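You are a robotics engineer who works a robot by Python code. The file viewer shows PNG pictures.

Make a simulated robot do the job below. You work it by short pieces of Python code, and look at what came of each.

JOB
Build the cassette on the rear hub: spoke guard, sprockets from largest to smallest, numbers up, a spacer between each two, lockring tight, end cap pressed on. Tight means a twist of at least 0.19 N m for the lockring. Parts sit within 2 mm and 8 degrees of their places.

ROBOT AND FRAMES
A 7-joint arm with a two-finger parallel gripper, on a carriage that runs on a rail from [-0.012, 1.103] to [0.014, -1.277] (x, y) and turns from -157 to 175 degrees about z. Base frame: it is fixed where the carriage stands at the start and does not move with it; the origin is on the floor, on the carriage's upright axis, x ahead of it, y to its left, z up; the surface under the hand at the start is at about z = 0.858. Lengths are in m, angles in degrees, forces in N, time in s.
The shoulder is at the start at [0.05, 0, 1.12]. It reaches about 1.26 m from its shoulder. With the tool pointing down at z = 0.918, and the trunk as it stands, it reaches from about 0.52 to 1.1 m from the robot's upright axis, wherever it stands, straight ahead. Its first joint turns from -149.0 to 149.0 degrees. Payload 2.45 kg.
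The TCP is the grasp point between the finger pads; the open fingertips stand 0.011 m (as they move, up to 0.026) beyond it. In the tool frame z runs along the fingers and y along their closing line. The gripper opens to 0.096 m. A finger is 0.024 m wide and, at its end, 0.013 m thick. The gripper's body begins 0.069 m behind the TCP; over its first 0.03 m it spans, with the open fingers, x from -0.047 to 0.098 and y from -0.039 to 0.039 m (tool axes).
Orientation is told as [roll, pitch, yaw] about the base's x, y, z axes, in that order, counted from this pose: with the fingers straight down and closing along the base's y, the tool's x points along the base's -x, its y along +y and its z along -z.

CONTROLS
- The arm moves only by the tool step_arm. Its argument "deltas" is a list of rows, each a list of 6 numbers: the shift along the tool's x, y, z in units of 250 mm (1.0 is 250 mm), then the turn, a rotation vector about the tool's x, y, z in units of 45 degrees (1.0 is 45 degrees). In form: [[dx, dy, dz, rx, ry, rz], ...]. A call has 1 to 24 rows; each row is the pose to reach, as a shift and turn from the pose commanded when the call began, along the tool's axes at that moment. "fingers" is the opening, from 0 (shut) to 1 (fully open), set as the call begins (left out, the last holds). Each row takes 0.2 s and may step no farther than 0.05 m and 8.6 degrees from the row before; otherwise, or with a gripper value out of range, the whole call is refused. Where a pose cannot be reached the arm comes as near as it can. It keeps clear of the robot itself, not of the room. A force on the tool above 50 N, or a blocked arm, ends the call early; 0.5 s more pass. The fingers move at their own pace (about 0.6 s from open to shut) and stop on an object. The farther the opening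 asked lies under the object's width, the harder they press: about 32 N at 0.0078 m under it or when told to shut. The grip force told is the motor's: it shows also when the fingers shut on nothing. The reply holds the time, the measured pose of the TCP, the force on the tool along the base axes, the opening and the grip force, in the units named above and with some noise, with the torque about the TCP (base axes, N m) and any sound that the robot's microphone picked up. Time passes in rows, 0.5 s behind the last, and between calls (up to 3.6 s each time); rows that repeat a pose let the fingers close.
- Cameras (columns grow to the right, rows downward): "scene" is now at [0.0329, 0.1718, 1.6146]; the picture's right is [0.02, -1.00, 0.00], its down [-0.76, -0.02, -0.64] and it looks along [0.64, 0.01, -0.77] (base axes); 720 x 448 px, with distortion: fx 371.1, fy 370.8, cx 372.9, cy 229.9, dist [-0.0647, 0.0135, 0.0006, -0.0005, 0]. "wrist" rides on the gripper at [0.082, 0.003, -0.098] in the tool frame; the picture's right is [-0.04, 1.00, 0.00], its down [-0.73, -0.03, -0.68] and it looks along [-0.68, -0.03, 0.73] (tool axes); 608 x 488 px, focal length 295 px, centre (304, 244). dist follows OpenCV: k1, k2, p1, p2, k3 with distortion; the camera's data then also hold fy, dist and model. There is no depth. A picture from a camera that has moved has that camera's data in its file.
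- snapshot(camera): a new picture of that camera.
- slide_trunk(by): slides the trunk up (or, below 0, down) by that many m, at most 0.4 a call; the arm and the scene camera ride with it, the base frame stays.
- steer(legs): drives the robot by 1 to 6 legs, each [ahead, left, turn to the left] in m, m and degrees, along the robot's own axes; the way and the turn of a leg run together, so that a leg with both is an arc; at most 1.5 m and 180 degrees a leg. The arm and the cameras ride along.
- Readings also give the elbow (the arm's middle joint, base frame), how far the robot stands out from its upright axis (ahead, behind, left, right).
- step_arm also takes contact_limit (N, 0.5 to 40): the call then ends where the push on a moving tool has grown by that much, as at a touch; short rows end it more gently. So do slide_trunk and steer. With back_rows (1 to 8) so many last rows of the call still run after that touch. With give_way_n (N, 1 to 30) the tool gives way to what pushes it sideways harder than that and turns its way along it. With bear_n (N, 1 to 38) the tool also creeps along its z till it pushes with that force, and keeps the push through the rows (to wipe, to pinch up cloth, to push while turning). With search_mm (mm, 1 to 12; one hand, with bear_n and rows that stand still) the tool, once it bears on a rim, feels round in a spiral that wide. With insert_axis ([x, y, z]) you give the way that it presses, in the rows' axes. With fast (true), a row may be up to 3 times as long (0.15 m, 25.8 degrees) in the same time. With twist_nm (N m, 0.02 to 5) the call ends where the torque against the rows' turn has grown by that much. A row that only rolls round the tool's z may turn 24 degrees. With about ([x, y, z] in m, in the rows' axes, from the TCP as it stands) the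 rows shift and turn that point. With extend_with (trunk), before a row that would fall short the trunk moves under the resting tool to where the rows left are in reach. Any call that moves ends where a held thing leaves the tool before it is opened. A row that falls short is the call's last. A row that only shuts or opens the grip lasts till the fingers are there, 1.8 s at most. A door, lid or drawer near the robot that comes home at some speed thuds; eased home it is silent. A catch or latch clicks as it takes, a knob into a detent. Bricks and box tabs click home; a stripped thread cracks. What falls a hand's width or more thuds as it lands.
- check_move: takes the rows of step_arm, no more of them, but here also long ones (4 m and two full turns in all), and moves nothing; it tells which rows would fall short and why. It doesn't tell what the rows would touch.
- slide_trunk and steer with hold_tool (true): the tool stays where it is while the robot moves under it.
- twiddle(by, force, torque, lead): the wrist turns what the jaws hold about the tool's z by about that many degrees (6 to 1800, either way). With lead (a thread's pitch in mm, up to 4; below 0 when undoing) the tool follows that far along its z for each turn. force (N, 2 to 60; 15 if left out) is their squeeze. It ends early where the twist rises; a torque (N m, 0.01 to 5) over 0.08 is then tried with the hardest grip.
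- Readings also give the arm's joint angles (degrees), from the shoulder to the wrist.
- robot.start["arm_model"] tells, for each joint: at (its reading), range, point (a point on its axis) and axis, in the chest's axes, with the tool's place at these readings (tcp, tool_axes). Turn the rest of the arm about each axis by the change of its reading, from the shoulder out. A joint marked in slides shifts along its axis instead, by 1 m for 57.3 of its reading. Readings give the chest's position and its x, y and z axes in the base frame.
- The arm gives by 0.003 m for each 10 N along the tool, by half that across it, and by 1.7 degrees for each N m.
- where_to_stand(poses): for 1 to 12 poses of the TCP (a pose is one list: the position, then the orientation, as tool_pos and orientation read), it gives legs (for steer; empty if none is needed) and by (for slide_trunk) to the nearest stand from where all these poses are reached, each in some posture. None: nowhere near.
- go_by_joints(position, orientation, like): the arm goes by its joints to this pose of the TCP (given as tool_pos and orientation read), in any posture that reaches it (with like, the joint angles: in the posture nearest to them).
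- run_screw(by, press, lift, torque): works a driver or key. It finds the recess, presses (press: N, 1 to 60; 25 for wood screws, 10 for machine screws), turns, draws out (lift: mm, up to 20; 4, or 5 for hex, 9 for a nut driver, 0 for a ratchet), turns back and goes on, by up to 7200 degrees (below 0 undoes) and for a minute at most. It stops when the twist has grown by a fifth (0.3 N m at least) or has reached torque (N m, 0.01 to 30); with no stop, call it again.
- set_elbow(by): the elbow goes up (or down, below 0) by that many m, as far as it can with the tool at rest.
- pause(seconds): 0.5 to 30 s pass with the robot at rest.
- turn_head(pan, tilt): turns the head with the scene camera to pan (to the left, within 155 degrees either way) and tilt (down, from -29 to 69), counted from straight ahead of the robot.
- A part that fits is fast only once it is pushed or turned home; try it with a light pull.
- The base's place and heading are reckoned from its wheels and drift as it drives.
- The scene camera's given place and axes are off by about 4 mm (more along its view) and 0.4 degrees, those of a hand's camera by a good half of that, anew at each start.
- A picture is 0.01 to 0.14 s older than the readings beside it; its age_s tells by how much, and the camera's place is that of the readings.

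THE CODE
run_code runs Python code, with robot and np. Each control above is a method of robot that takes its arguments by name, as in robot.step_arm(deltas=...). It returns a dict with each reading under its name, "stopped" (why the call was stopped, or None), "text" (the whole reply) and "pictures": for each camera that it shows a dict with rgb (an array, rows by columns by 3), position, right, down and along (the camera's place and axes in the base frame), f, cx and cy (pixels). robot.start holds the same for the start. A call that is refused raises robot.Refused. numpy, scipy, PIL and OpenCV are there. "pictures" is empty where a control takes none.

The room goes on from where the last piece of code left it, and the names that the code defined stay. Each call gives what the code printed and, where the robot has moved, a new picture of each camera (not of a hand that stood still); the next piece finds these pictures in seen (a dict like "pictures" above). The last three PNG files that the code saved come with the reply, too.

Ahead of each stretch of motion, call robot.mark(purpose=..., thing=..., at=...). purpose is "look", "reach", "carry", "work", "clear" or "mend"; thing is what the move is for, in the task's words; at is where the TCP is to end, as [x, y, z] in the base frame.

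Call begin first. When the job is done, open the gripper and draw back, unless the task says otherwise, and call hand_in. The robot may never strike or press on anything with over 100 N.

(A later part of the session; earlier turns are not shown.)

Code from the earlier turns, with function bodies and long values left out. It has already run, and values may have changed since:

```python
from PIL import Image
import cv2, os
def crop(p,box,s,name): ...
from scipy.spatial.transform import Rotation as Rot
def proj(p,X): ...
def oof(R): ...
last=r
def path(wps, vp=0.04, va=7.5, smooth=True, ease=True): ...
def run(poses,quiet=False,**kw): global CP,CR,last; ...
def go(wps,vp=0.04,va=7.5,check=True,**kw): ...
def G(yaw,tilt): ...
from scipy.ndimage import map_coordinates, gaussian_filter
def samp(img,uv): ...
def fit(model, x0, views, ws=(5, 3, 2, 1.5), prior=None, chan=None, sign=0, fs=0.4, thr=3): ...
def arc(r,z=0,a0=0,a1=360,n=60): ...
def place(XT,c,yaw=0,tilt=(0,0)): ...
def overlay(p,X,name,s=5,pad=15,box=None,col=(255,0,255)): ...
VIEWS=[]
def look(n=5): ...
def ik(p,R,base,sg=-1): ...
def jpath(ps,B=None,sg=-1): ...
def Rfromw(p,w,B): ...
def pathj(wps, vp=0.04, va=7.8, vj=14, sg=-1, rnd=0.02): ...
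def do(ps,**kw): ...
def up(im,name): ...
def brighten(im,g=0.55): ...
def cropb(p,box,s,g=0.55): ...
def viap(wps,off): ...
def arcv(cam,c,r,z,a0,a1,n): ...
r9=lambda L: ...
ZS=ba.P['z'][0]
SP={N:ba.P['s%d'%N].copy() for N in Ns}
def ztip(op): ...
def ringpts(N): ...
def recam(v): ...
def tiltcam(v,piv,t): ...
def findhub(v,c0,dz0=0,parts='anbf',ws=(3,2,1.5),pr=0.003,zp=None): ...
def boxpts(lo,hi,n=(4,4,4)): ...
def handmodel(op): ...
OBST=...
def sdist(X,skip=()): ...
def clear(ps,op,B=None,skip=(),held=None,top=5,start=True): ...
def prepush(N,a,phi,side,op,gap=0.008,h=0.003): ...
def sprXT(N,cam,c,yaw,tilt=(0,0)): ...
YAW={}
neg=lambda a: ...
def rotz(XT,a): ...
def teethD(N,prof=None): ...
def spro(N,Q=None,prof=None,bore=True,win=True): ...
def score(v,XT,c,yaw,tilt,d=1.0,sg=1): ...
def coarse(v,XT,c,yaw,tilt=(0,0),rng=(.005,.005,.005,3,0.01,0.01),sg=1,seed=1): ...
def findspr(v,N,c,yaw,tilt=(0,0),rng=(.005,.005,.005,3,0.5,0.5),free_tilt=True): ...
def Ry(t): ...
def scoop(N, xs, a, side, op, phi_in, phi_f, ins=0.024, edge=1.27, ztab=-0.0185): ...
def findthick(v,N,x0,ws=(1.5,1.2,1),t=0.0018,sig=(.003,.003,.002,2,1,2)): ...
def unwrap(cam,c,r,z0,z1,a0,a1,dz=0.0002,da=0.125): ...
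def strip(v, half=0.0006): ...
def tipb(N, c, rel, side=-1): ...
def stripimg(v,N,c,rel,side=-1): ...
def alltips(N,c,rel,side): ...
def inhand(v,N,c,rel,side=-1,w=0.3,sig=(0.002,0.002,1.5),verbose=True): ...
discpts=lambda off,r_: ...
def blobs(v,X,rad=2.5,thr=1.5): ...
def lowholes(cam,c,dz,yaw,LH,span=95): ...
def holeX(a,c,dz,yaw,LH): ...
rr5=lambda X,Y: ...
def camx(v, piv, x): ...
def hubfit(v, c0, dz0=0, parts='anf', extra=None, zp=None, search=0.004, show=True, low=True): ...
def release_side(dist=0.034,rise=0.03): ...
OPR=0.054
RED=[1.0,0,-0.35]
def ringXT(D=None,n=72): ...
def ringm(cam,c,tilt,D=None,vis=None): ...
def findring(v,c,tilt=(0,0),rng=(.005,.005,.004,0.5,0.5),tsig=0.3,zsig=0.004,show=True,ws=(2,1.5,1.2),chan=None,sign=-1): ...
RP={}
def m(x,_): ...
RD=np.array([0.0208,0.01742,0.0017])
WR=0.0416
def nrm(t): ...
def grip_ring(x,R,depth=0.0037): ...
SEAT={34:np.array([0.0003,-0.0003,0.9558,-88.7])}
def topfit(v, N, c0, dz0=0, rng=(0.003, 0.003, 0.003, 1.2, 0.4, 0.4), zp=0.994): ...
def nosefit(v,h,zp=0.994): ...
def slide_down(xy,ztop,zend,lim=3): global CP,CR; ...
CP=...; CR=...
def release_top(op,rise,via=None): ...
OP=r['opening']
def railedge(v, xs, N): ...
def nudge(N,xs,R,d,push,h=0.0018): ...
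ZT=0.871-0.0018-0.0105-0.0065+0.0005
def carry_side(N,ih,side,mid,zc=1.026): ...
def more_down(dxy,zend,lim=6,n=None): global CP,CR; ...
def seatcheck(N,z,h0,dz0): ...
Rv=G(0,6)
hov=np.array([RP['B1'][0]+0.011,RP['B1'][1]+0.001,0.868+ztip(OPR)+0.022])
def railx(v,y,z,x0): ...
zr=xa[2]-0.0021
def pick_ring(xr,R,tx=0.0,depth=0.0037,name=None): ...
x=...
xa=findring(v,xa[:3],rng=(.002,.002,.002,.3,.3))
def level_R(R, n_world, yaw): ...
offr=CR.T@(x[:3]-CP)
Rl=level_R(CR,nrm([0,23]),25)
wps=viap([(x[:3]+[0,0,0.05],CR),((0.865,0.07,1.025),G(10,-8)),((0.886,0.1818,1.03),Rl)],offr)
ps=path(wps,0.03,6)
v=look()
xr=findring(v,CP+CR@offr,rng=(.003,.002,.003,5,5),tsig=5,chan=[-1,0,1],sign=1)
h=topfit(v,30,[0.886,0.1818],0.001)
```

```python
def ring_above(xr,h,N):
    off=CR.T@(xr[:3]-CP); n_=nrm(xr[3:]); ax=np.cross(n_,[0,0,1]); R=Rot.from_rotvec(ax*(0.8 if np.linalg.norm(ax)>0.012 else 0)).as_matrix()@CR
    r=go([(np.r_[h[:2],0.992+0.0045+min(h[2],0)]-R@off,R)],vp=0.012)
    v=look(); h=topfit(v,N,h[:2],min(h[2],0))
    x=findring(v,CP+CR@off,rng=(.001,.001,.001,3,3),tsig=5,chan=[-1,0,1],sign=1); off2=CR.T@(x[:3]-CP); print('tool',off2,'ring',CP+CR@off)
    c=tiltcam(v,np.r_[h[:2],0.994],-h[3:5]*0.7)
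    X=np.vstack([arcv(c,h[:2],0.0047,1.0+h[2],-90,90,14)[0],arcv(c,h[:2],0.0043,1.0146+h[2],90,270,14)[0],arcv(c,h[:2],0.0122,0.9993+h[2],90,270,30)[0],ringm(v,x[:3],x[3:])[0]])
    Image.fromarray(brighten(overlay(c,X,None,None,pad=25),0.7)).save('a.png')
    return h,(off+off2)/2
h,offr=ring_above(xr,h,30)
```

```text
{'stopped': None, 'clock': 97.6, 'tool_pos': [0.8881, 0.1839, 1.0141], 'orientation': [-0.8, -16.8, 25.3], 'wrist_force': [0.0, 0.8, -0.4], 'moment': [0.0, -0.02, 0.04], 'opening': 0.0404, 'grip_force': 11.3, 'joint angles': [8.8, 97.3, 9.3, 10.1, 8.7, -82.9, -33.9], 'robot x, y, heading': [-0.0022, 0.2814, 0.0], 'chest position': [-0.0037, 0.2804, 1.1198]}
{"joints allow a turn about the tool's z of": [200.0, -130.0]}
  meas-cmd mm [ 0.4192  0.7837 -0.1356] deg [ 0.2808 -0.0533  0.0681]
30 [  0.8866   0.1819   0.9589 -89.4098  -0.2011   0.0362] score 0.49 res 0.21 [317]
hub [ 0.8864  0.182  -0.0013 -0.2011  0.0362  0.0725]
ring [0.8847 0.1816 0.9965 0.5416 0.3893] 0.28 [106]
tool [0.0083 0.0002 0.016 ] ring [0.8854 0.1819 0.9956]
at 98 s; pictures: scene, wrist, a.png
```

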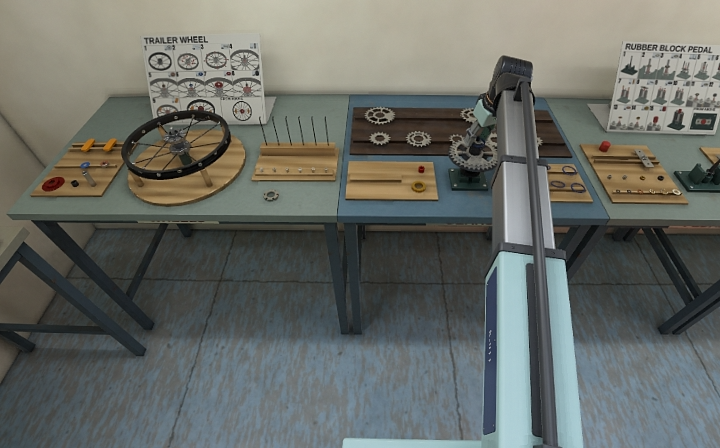

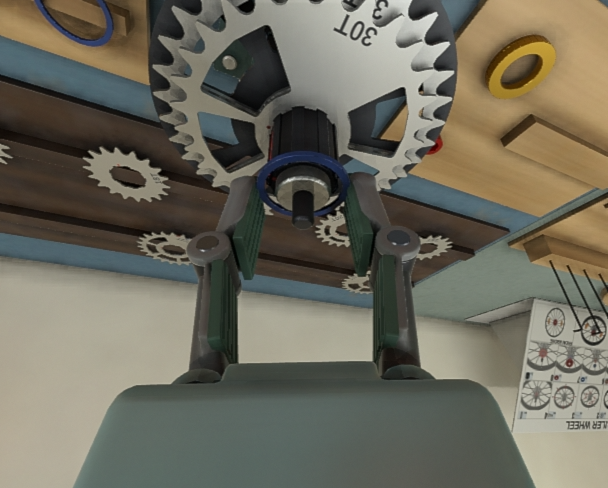

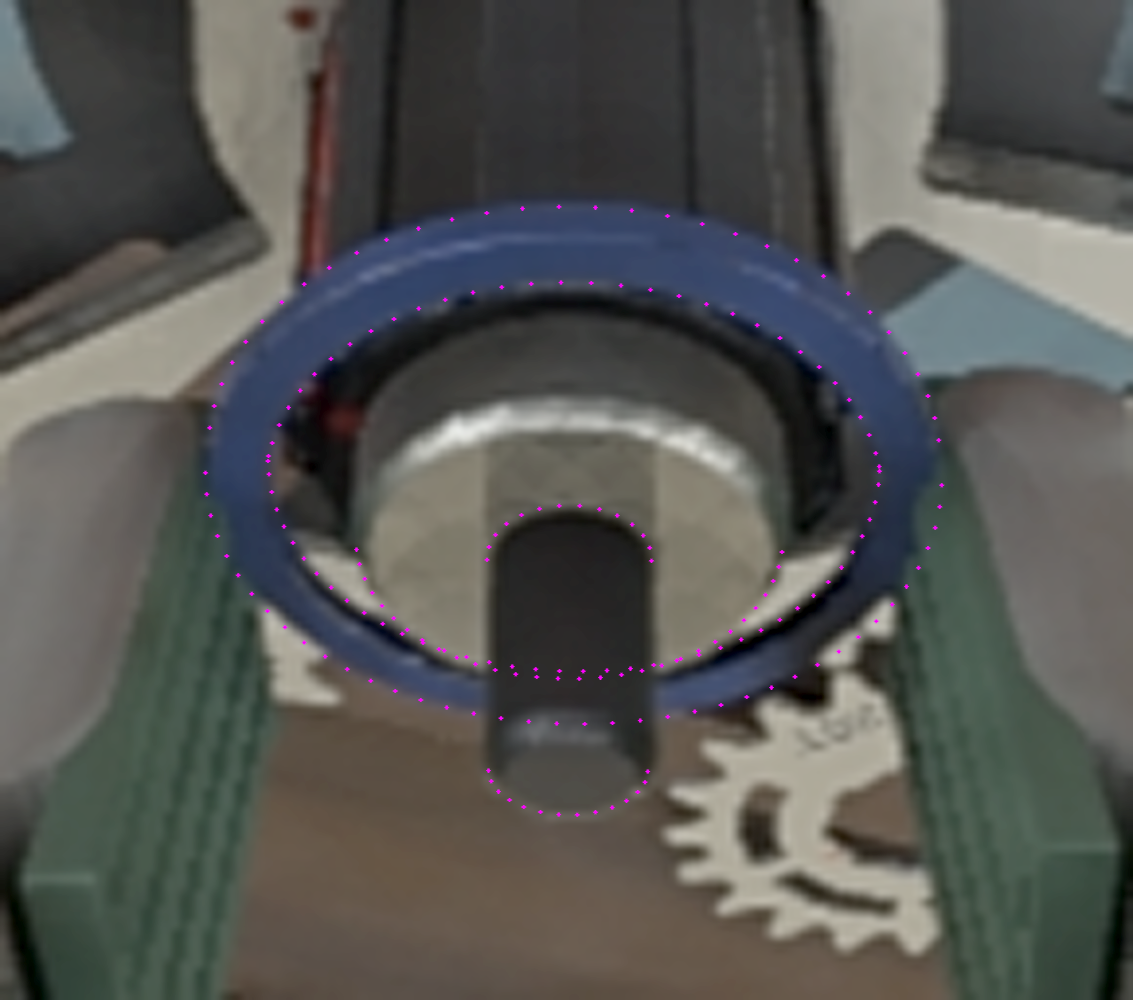

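```python
def ringfine(v,x0,occl=None,show=True):
    v.pop('_lin',None); m0=v['mask']; mk=m0.copy()
    if occl is not None:
        mm=np.zeros(mk.shape,np.uint8)
        for r_,z0,z1 in((0.0052,1.0,1.0155),(0.013,0.993,1.0005)):
            X=np.vstack([arc(r_,z+occl[2])[0]+np.r_[occl[:2],0] for z in(max(z0,x0[2]-occl[2]),z1)])
            if z1+occl[2]>x0[2]: cv2.fillConvexPoly(mm,cv2.convexHull(proj(v,X).astype(np.int32)),1)
        mk|=cv2.dilate(mm,np.ones((3,3)))>0
    v['mask']=mk
    x,e,n=fit(lambda x,_:(v,)+ringm(v,x[:3],x[3:5],RD+[x[5],-x[5],x[6]]),np.r_[x0,0,0],[v],ws=(1.5,1.2,1.0),prior=lambda x:np.r_[(x[3:5]-x0[3:5])/10,x[5]/0.001,x[6]/0.002],thr=6)
    v['mask']=m0; t=v['CR'].T@(x[:3]-nrm(x[3:5])*x[6]/2-v['CP'])
    if show: print('fine',x,round(e,2),n,'tool',t)
    return x,t
for vv,R_,tl in((VIEWS[-3],None,(1,23)),(VIEWS[-2],None,(1.3,0.1)),(VIEWS[-1],h,(0.3,0.2))):
    ringfine(vv,np.r_[vv['CP']+vv['CR']@[0.0078,0.0001,0.0171],tl],R_)
```

```text
fine [ 0.8537  0.0297  0.8687  1.0234 22.6268 -0.      0.0003] 0.08 [120] tool [ 0.0077 -0.      0.0173]
fine [ 0.8865  0.1821  1.0297  1.2195  0.1719 -0.0001  0.0004] 0.17 [119] tool [0.0077 0.0001 0.0173]
fine [ 0.8846  0.1816  0.9965 -0.0059  1.035   0.0001  0.0002] 0.16 [86] tool [0.0084 0.0002 0.0162]
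at 98 s; pictures: none, as the robot has not moved
```

```python
ims=[]
for vv in VIEWS[-2:]:
    R_=vv['CR']; n_=R_@(VIEWS[-2]['CR'].T@nrm([1.22,0.17])); tl=np.degrees([-n_[1],n_[0]])
    ims.append(brighten(overlay(vv,ringm(vv,vv['CP']+R_@[0.0077,0.0001,0.0173]+n_*0.0002,tl,RD+[0,0,0.0004])[0],None,10,box=(245,142,365,228)),0.7))
Image.fromarray(np.vstack(ims)).save('a.png')
```

```text
at 98 s; pictures: a.png
```

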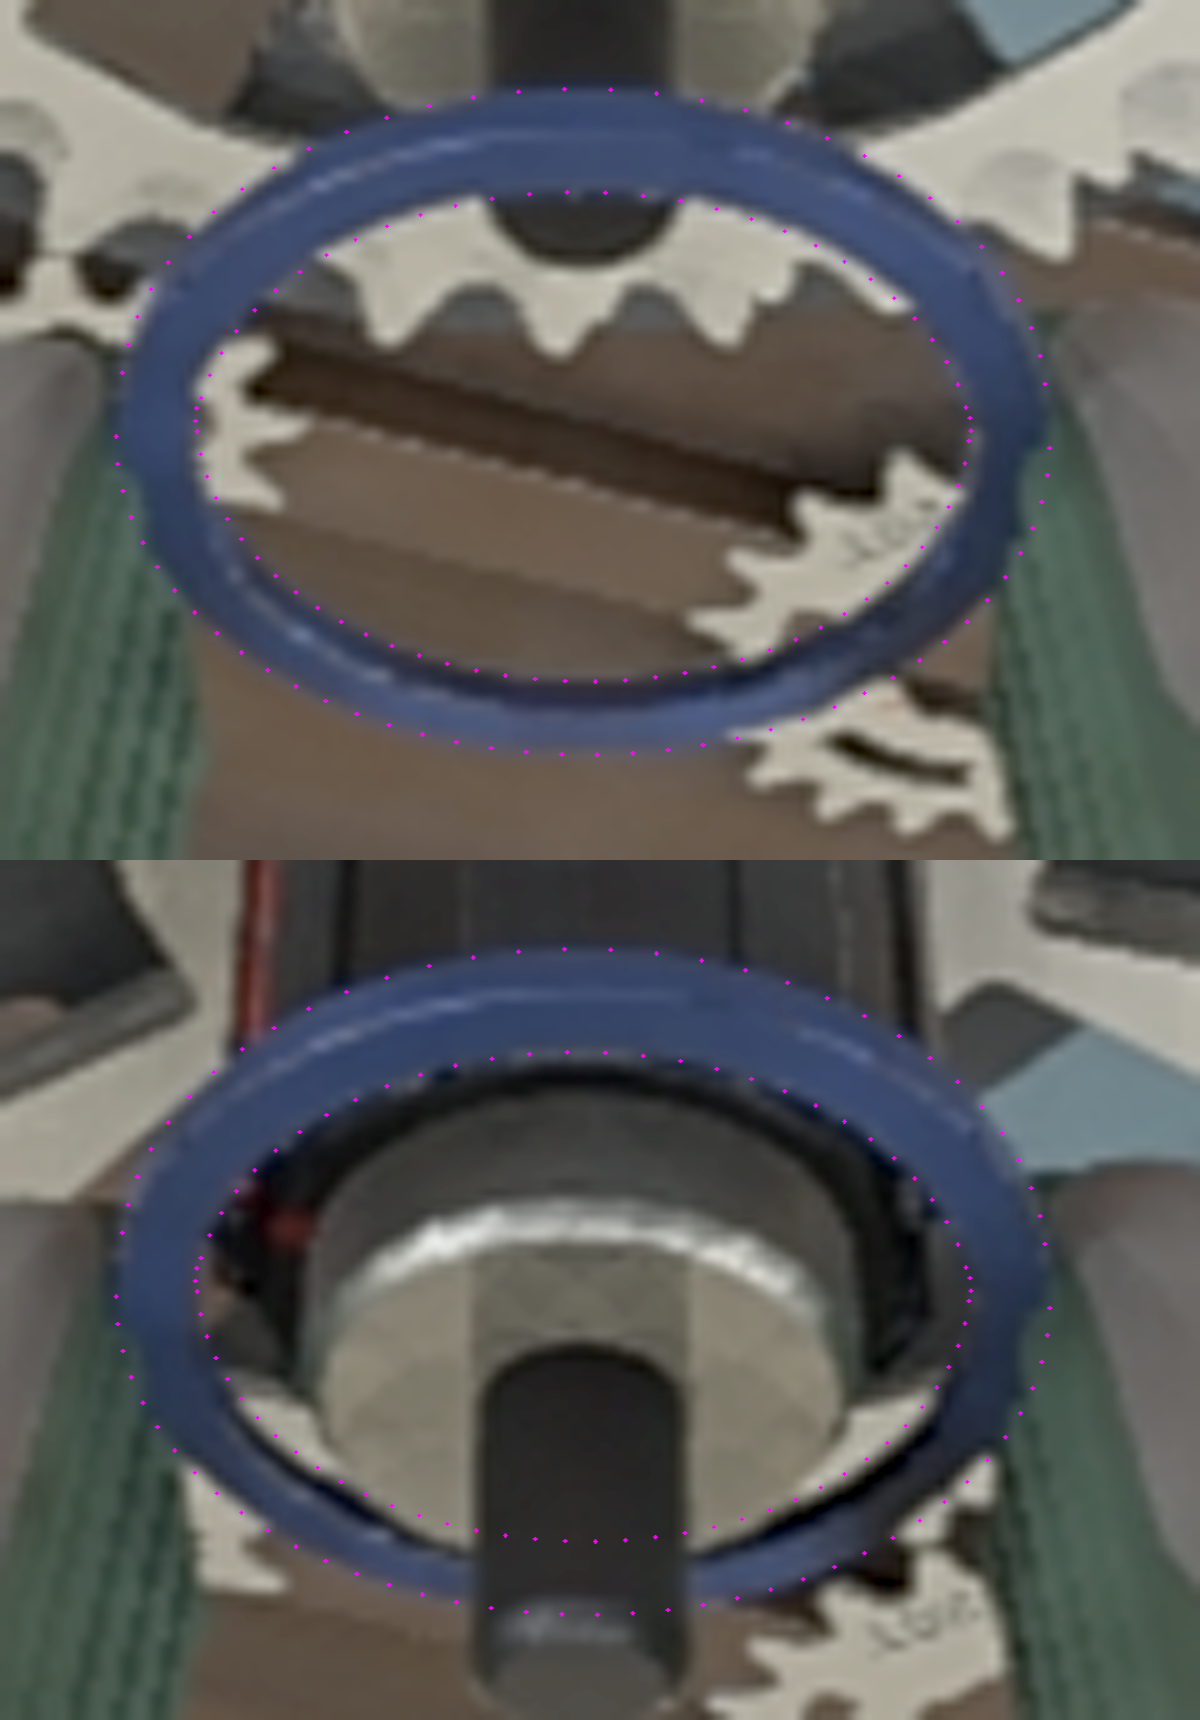

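```python
def lowcorner(R,op):
    return min((R@np.array([a,s*op/2+s*b,ztip(op)]))[2] for a in(-.012,.012) for s in(-1,1) for b in(0,0.008))
def slide_part(off,h,ztop_seat,op,lim=5,bias=0.0002,gap=0.0012):
    tc=CR[:2,0]/np.linalg.norm(CR[:2,0]); xy=h[:2]+tc*bias-(CR@off)[:2]
    zend=ztop_seat+h[2]+gap-lowcorner(CR,op); ztop=0.991+h[2]-(CR@off)[2]+0.002
    return slide_down(xy,ztop,zend,lim),zend
offr=np.array([0.0077,0.0001,0.0173])
r,zend=slide_part(offr,h,0.9602,0.0404)
v=look(); h=topfit(v,30,h[:2],h[2]); print('ring',CP+CR@offr); crop(v,(220,100,390,290),6,'a.png')
```

```text
{'stopped': None, 'clock': 99.7, 'tool_pos': [0.889, 0.184, 0.9878], 'orientation': [-0.7, -16.9, 25.3], 'wrist_force': [0.0, 1.0, 1.4], 'moment': [0.06, 0.0, 0.03], 'opening': 0.0404, 'grip_force': 11.2, 'joint angles': [8.8, 95.5, 9.3, 10.1, 8.8, -81.0, -34.3], 'robot x, y, heading': [-0.0022, 0.2814, 0.0], 'chest position': [-0.0038, 0.2806, 1.1198]}
{"joints allow a turn about the tool's z of": [200.0, -130.0]}
  meas-cmd mm [ 0.6746  0.8207 -0.1222] deg [ 0.4101 -0.1028  0.0972]
30 [  0.8861   0.1822   0.9586 -89.4178  -0.2573   0.1626] score 0.42 res 0.21 [281]
hub [ 0.886   0.1824 -0.0016 -0.2573  0.1626  0.0646]
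ring [0.8862 0.1819 0.9691]
at 100 s; pictures: scene, wrist, a.png
```

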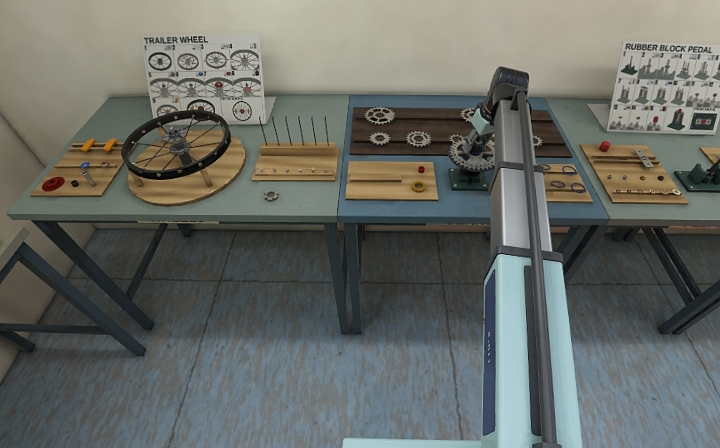

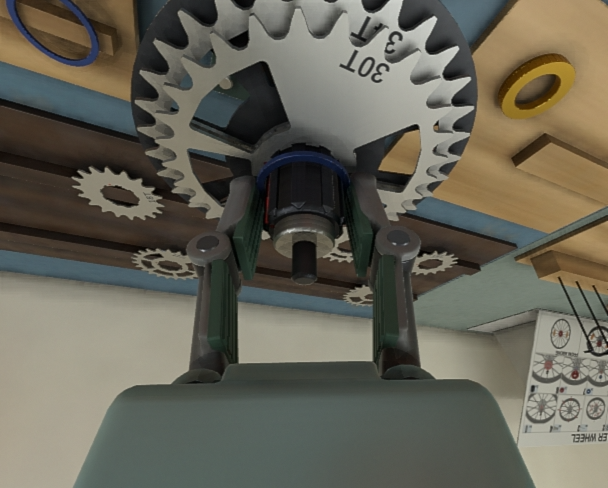

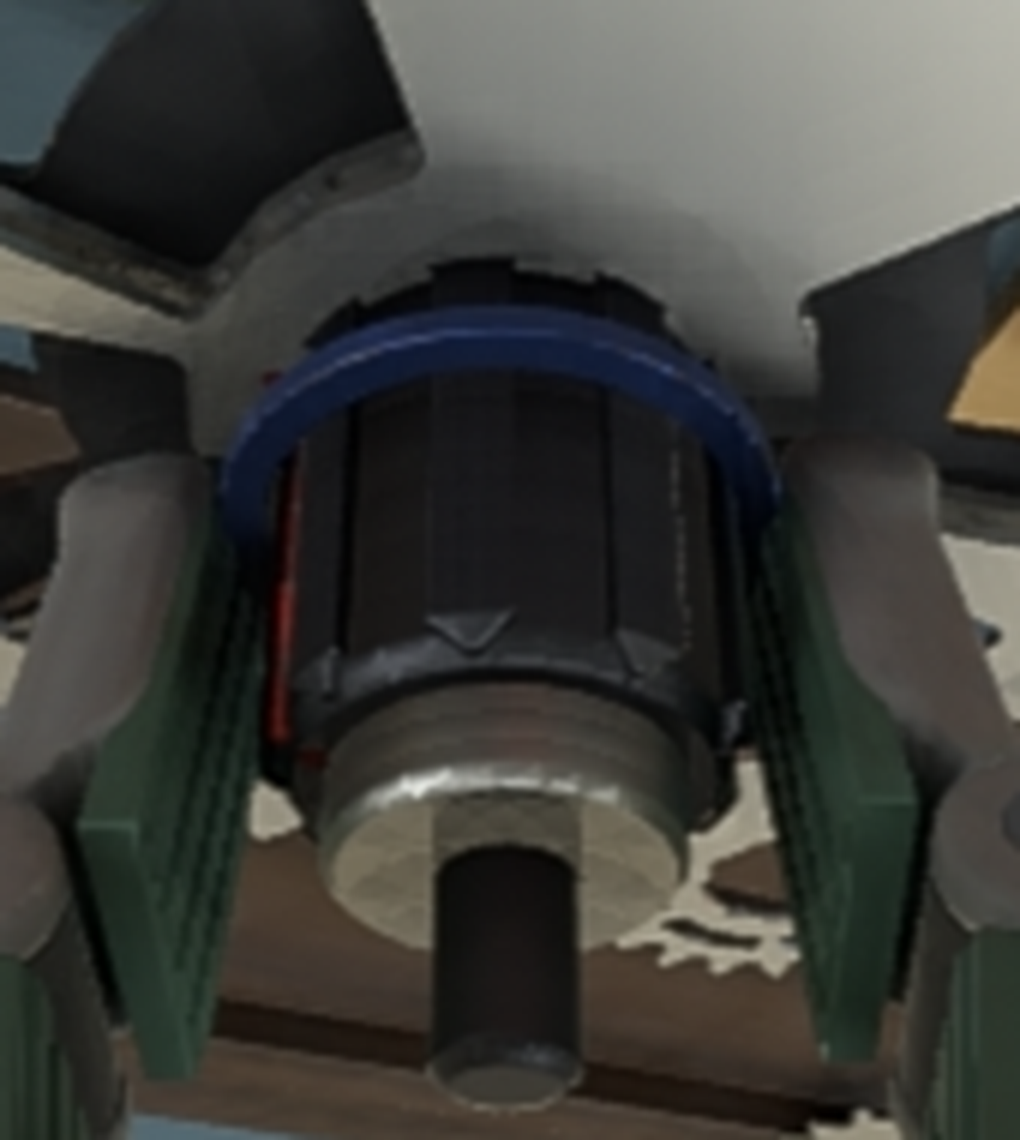

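```python
def ringseat(N,h):
    v=look(); h=topfit(v,N,h[:2],0.0); z=SEAT[N][2]+h[2]; c=tiltcam(v,np.r_[h[:2],0.994],-h[3:5]*0.7)
    X=np.vstack([arcv(c,h[:2],0.0208,z+0.0002,-80,80,24)[0],arcv(c,h[:2],0.0208,z+0.0023,80,125,8)[0],arcv(c,h[:2],0.0208,z+0.0023,-125,-80,8)[0]])
    Image.fromarray(brighten(overlay(c,X,None,10,pad=25),0.7)).save('a.png'); return h
r=release_top(0.052,0.066); h=ringseat(30,h)
```

```text
{'stopped': None, 'clock': 101.8, 'tool_pos': [0.8894, 0.1835, 1.0564], 'orientation': [-1.2, -16.7, 25.4], 'wrist_force': [-0.7, 0.1, 0.2], 'moment': [0.01, 0.03, 0.07], 'opening': 0.0514, 'grip_force': 0.0, 'joint angles': [8.7, 100.2, 9.6, 10.3, 8.2, -85.6, -33.5], 'robot x, y, heading': [-0.0022, 0.2814, 0.0], 'chest position': [-0.0037, 0.2805, 1.1198]}
{"joints allow a turn about the tool's z of": [200.0, -130.0]}
  meas-cmd mm [1.0746 0.3207 2.4778] deg [-0.1082 -0.1268  0.0532]
30 [  0.8857   0.1831   0.9588 -89.3035   0.155    0.1481] score 0.51 res 0.22 [350]
hub [ 0.8856  0.1831 -0.0014  0.155   0.1481  0.1788]
at 102 s; pictures: scene, wrist, a.png
```

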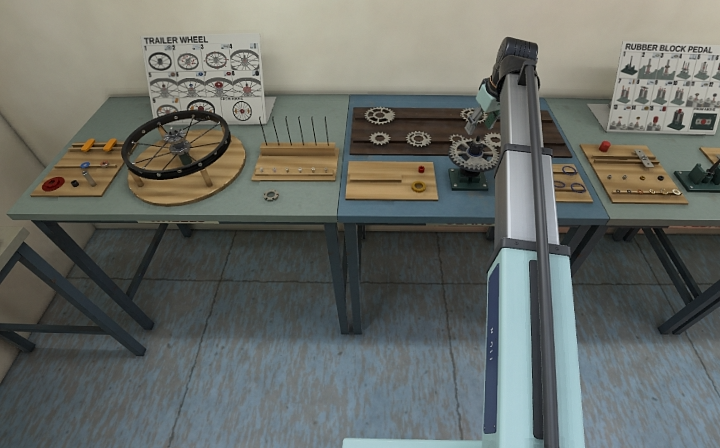

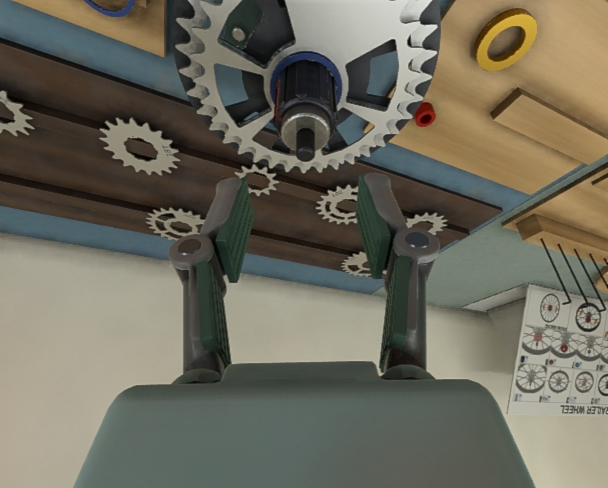

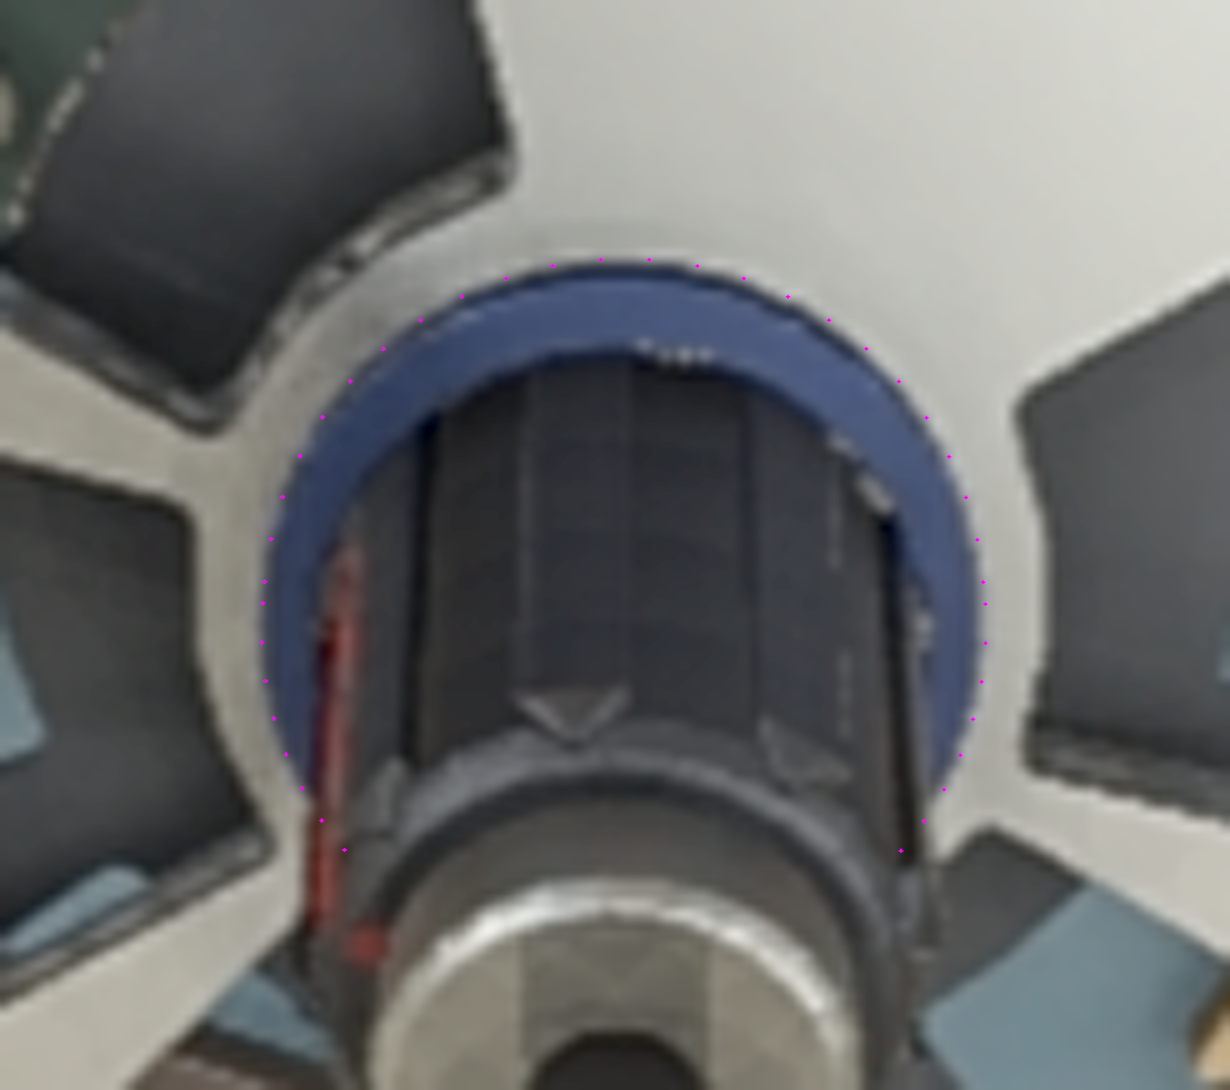

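```python
def to_rim(N,a,side,pm):
    global OP
    OP=0.022; pre,Rp,dirp=prepush(N,a,27,side,OP,h=0.010)
    B=last['chest position']; pm=np.array(pm); wm=ik(pre,Rp,B)[3:]*0.55+ik(CP,CR,B)[3:]*0.45
    ps=pathj([(pm,Rfromw(pm,wm,B)),(pre+[-0.01,0,0.04],Rp),(pre,Rp)],0.035,7.5); cl=clear(ps,OP); print(len(ps),cl); print(jpath(ps).round(1)[::3])
    if cl[0][1]<8: return None,Rp,dirp
    robot.mark(purpose='reach',thing='%d-tooth sprocket'%N,at=list(map(float,pre)))
    r=do(ps,fingers=OP/0.096); OP=r['opening']
    v=look(); xs=findspr(v,N,np.r_[SP[N][:2],ZS]-[0.0015,0,0.001],YAW[N]); print(railedge(v,xs,N))
    up(overlay(v,place(spro(N),xs[:3],xs[3],xs[4:])[0],None,5,box=(210,0,400,290)),'a.png')
    return xs,Rp,dirp
x26,Rp,dirp=to_rim(26,0,-1,(1.01,0.34,1.06))
```

```text
15 [(('finger', 'boards'), np.float64(11.5), 15), (('finger', 'axle'), np.float64(12.0), 0), (('finger', 26), np.float64(12.7), 15), (('knuckle', 16), np.float64(12.7), 15), (('finger', 16), np.float64(14.1), 15)]
[[  7.5 100.    0.8   6.9 -83.1 -34.5]
 [  0.6  98.8   0.8  -1.8 -67.6 -40.8]
 [ -5.   96.4   0.8 -10.4 -52.2 -47.2]
 [ -8.6  90.9   0.8 -17.5 -38.7 -54.2]
 [-11.1  85.4   0.9 -24.3 -25.8 -60.9]]
{'stopped': None, 'clock': 105.4, 'tool_pos': [1.1281, 0.4543, 0.9046], 'orientation': [-63.1, -0.2, 89.7], 'wrist_force': [0.8, 0.6, 0.5], 'moment': [0.0, -0.02, 0.01], 'opening': 0.0216, 'grip_force': 0.1, 'joint angles': [-11.1, 82.6, 12.6, 13.3, -27.3, -22.3, -59.2], 'robot x, y, heading': [-0.0022, 0.2814, 0.0], 'chest position': [-0.0037, 0.2804, 1.1198]}
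{"joints allow a turn about the tool's z of": [230.0, -110.0]}
  meas-cmd mm [ 2.7478 -1.1782  1.9362] deg [ 0.1997 -0.1005 -0.3002]
26 [ 1.2065  0.4574  0.869  -9.079  -0.2127  0.1852] score 0.72 res 0.17 [369]
[(np.float64(-13.8), np.float64(13.6)), (np.float64(-11.2), np.float64(14.0))]
at 105 s; pictures: scene, wrist, a.png
```

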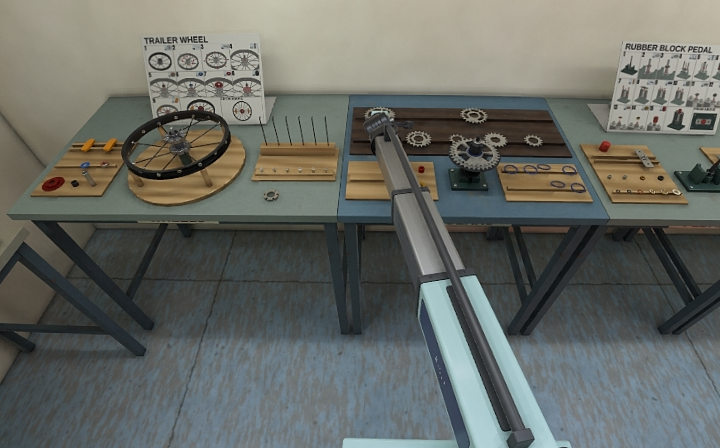

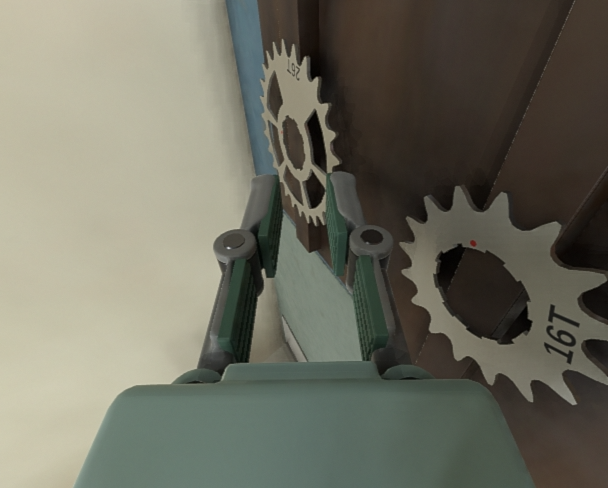

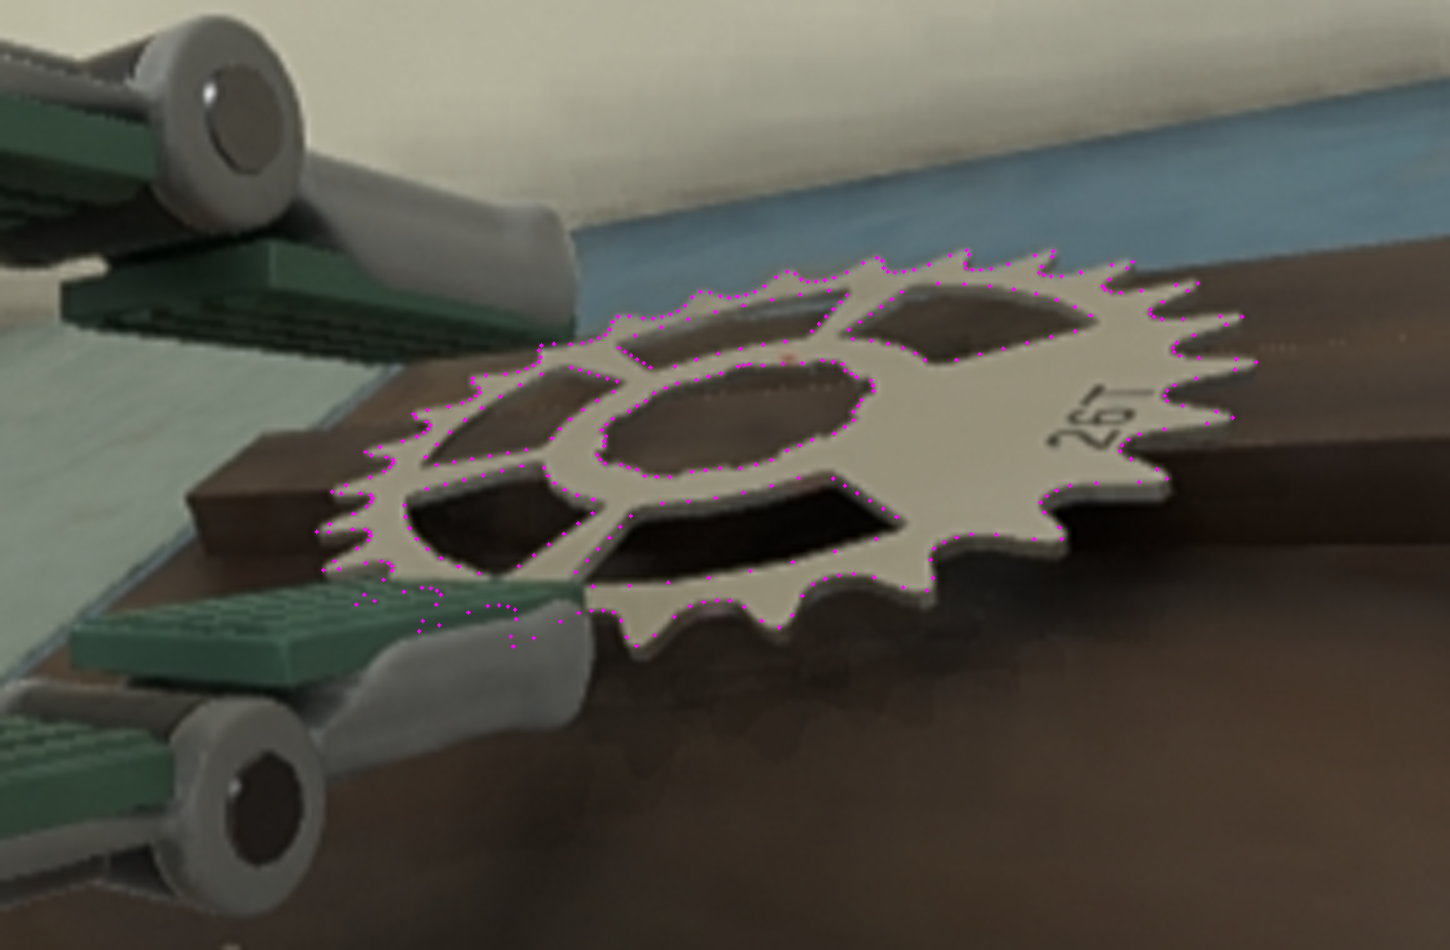

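```python
ps=nudge(26,x26,Rp,dirp,0.0142); print(clear(ps,OP,skip=(26,)))
robot.mark(purpose='work',thing='26-tooth sprocket',at=list(map(float,ps[-1][0])))
r=run(ps,contact_limit=5)
v=look(); up(cropb(v,(230,0,390,290),5,0.7),'a.png')
xb=findspr(v,26,x26[:3]+[0.017,0,0],x26[3],(0,7),rng=(.005,.006,.003,6,2,8))
```

```text
[(('finger', 'boards'), np.float64(1.1), 4.3), (('knuckle', 16), np.float64(2.4), 3.3), (('finger', 'table'), np.float64(7.6), 4.3), (('finger', 16), np.float64(8.3), 3), (('knuckle', 'nearrail'), np.float64(14.1), 3)]
{'stopped': None, 'clock': 107.8, 'tool_pos': [1.144, 0.4588, 0.8973], 'orientation': [-62.9, -0.2, 89.8], 'wrist_force': [0.6, 0.2, -0.3], 'moment': [-0.04, 0.0, 0.03], 'opening': 0.0216, 'grip_force': 0.0, 'joint angles': [-11.1, 82.4, 13.1, 13.8, -27.4, -22.1, -59.0], 'robot x, y, heading': [-0.0022, 0.2814, 0.0], 'chest position': [-0.0037, 0.2805, 1.1198]}
{"joints allow a turn about the tool's z of": [230.0, -110.0]}
  meas-cmd mm [-0.2264  1.3997  0.8997] deg [ 0.2002  0.0997 -0.1998]
26 [  1.2247   0.4537   0.8685 -13.5394  -0.3943  11.8821] score 0.51 res 0.18 [405]
at 108 s; pictures: scene, wrist, a.png
```

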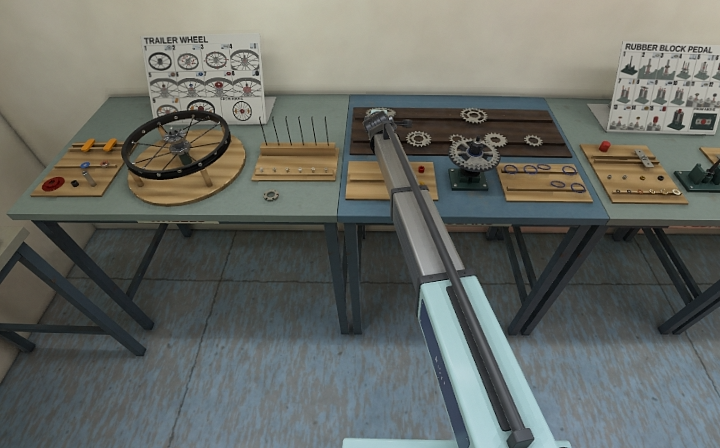

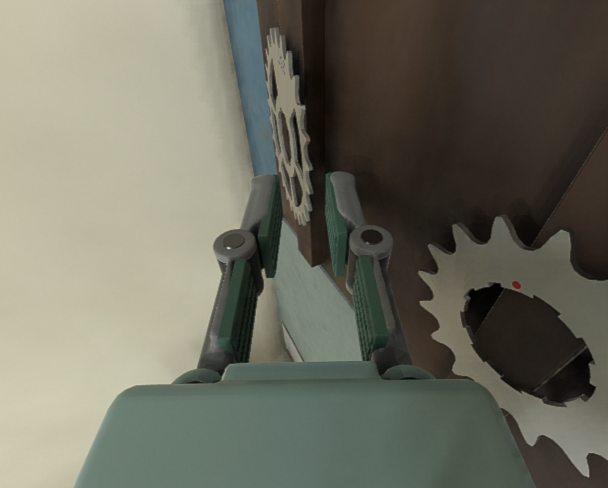

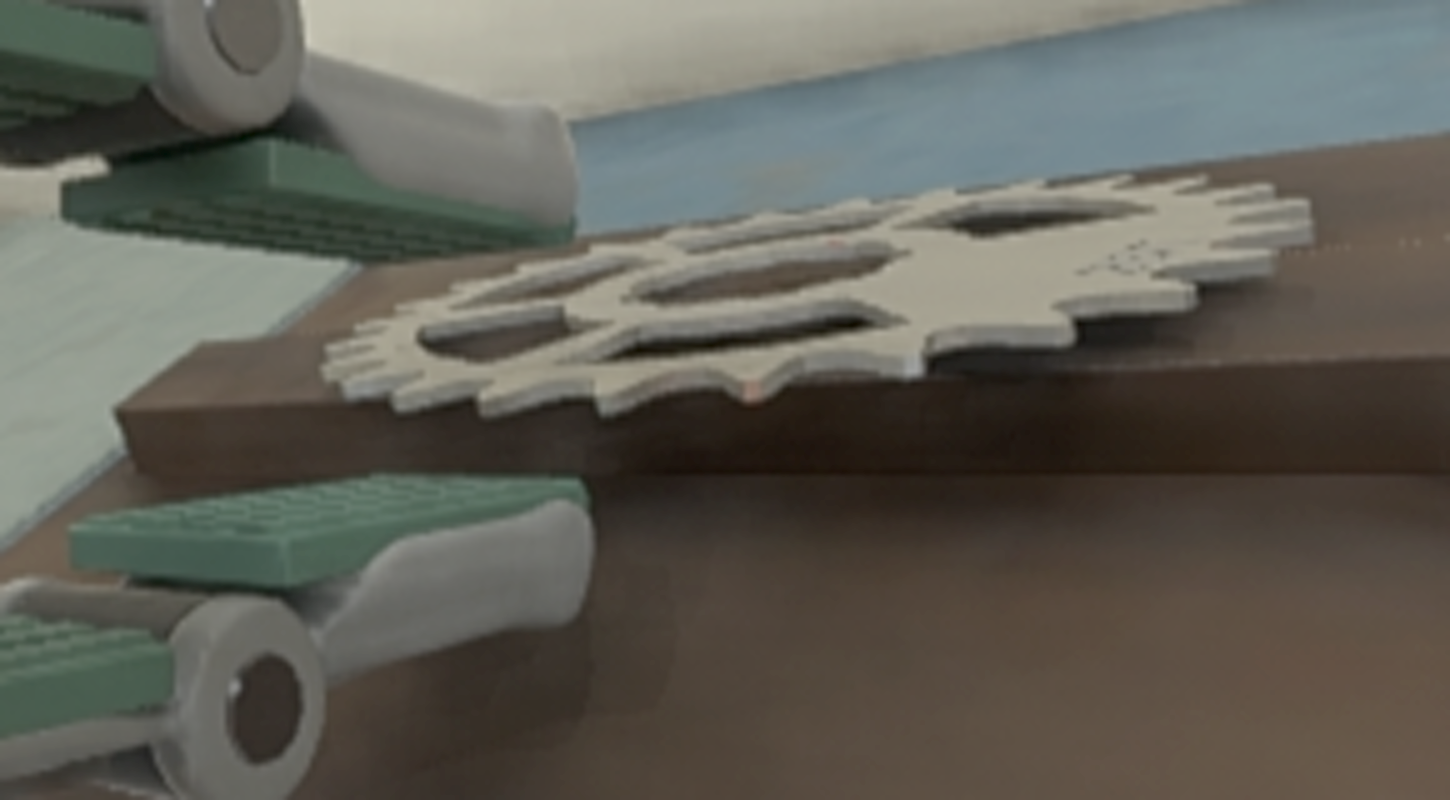

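```python
def scoop_and_close(N,xb,a,side,phi_in,phi_f,ins,edge,ztop,dz=0.0):
    global ZT
    ZT=ztop-0.0018-0.0105-0.0065+0.0005
    (pi_,Ri),(pf,Rf),off=scoop(N,xb,a,side,OP,phi_in,phi_f,ins=ins,edge=edge); pi_=pi_+[0,0,dz]
    ps=path([(pi_,Ri),(pf,Rf)],0.007,2.5); cl=clear(ps,OP,skip=(N,)); print(len(ps),cl)
    if cl[0][1]<-1.2: return None
    robot.mark(purpose='reach',thing='%d-tooth sprocket'%N,at=list(map(float,pf)))
    r=run(ps,contact_limit=6)
    if r['stopped']: return None
    v=look(); v['mask']=v['mask']*False; v['mask'][360:]=True; up(cropb(v,(240,0,370,290),5,0.7),'b.png')
    xc=findspr(v,N,xb[:3]+[0.001,0,0.0005],xb[3],(xb[4],xb[5]+1),rng=(.003,.003,.002,1.5,1.5,2.5)); t_=CR.T@(xc[:3]-CP); print('in tool',t_,off)
    if t_[2]>off[2]+0.004: return None
    r=run([(CP,CR)],fingers=0)
    v=look(); ih=inhand(v,N,(t_[0],t_[2]+0.0006),xc[3]-a,side=side); Image.fromarray(cv2.resize(stripimg(v,N,ih[:2],ih[2],side),None,fx=1,fy=2)).save('a.png')
    return ih
ih=scoop_and_close(26,xb,0,-1,19.5,19,0.021,1.2065+0.0625,0.8697,0.0005)
```

```text
6 [(('finger', 'boards'), np.float64(0.6), 4), (('body', 16), np.float64(5.4), 5), (('finger', 'table'), np.float64(7.1), 4), (('finger', 'farrail'), np.float64(8.6), 5.3), (('knuckle', 16), np.float64(8.9), 4.7)]
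{'stopped': None, 'clock': 109.8, 'tool_pos': [1.1707, 0.4541, 0.8937], 'orientation': [-71.1, 0.1, 90.1], 'wrist_force': [1.1, -0.9, 0.1], 'moment': [0.01, -0.02, 0.01], 'opening': 0.0216, 'grip_force': 0.2, 'joint angles': [-10.7, 80.5, 13.7, 14.3, -46.5, -13.9, -41.1], 'robot x, y, heading': [-0.0022, 0.2814, 0.0], 'chest position': [-0.0037, 0.2805, 1.1198]}
{"joints allow a turn about the tool's z of": [210.0, -130.0]}
  meas-cmd mm [1.7134 0.4037 1.0156] deg [-0.0999 -0.1001  0.1001]
26 [  1.2248   0.4524   0.8701 -13.9968  -0.232   12.4496] score 0.38 res 0.21 [388]
in tool [0.0013 0.0032 0.0601] [0.     0.     0.0604]
{'stopped': None, 'clock': 110.4, 'tool_pos': [1.1709, 0.4541, 0.8941], 'orientation': [-71.1, 0.2, 90.1], 'wrist_force': [0.1, -0.3, -0.2], 'moment': [0.0, -0.07, 0.0], 'opening': 0.0023, 'grip_force': 28.4, 'joint angles': [-10.7, 80.5, 13.7, 14.3, -46.8, -13.8, -40.8], 'robot x, y, heading': [-0.0022, 0.2814, 0.0], 'chest position': [-0.0038, 0.2805, 1.1198]}
{'mean force': [0.11, -0.11, -0.23], "joints allow a turn about the tool's z of": [210.0, -130.0]}
  meas-cmd mm [1.9134 0.4037 1.4156] deg [-0.1999 -0.1002  0.1002]
in hand [  0.0009   0.0615 -14.3838] +- [0.0001 0.0003 0.1757] 16 res deg [ 0.1  -0.13  0.11 -0.04  0.01 -0.06  0.   -0.    0.08 -0.01  0.03  0.01 -0.04 -0.02  0.08 -0.04]
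at 110 s; pictures: scene, wrist, b.png, a.png
```

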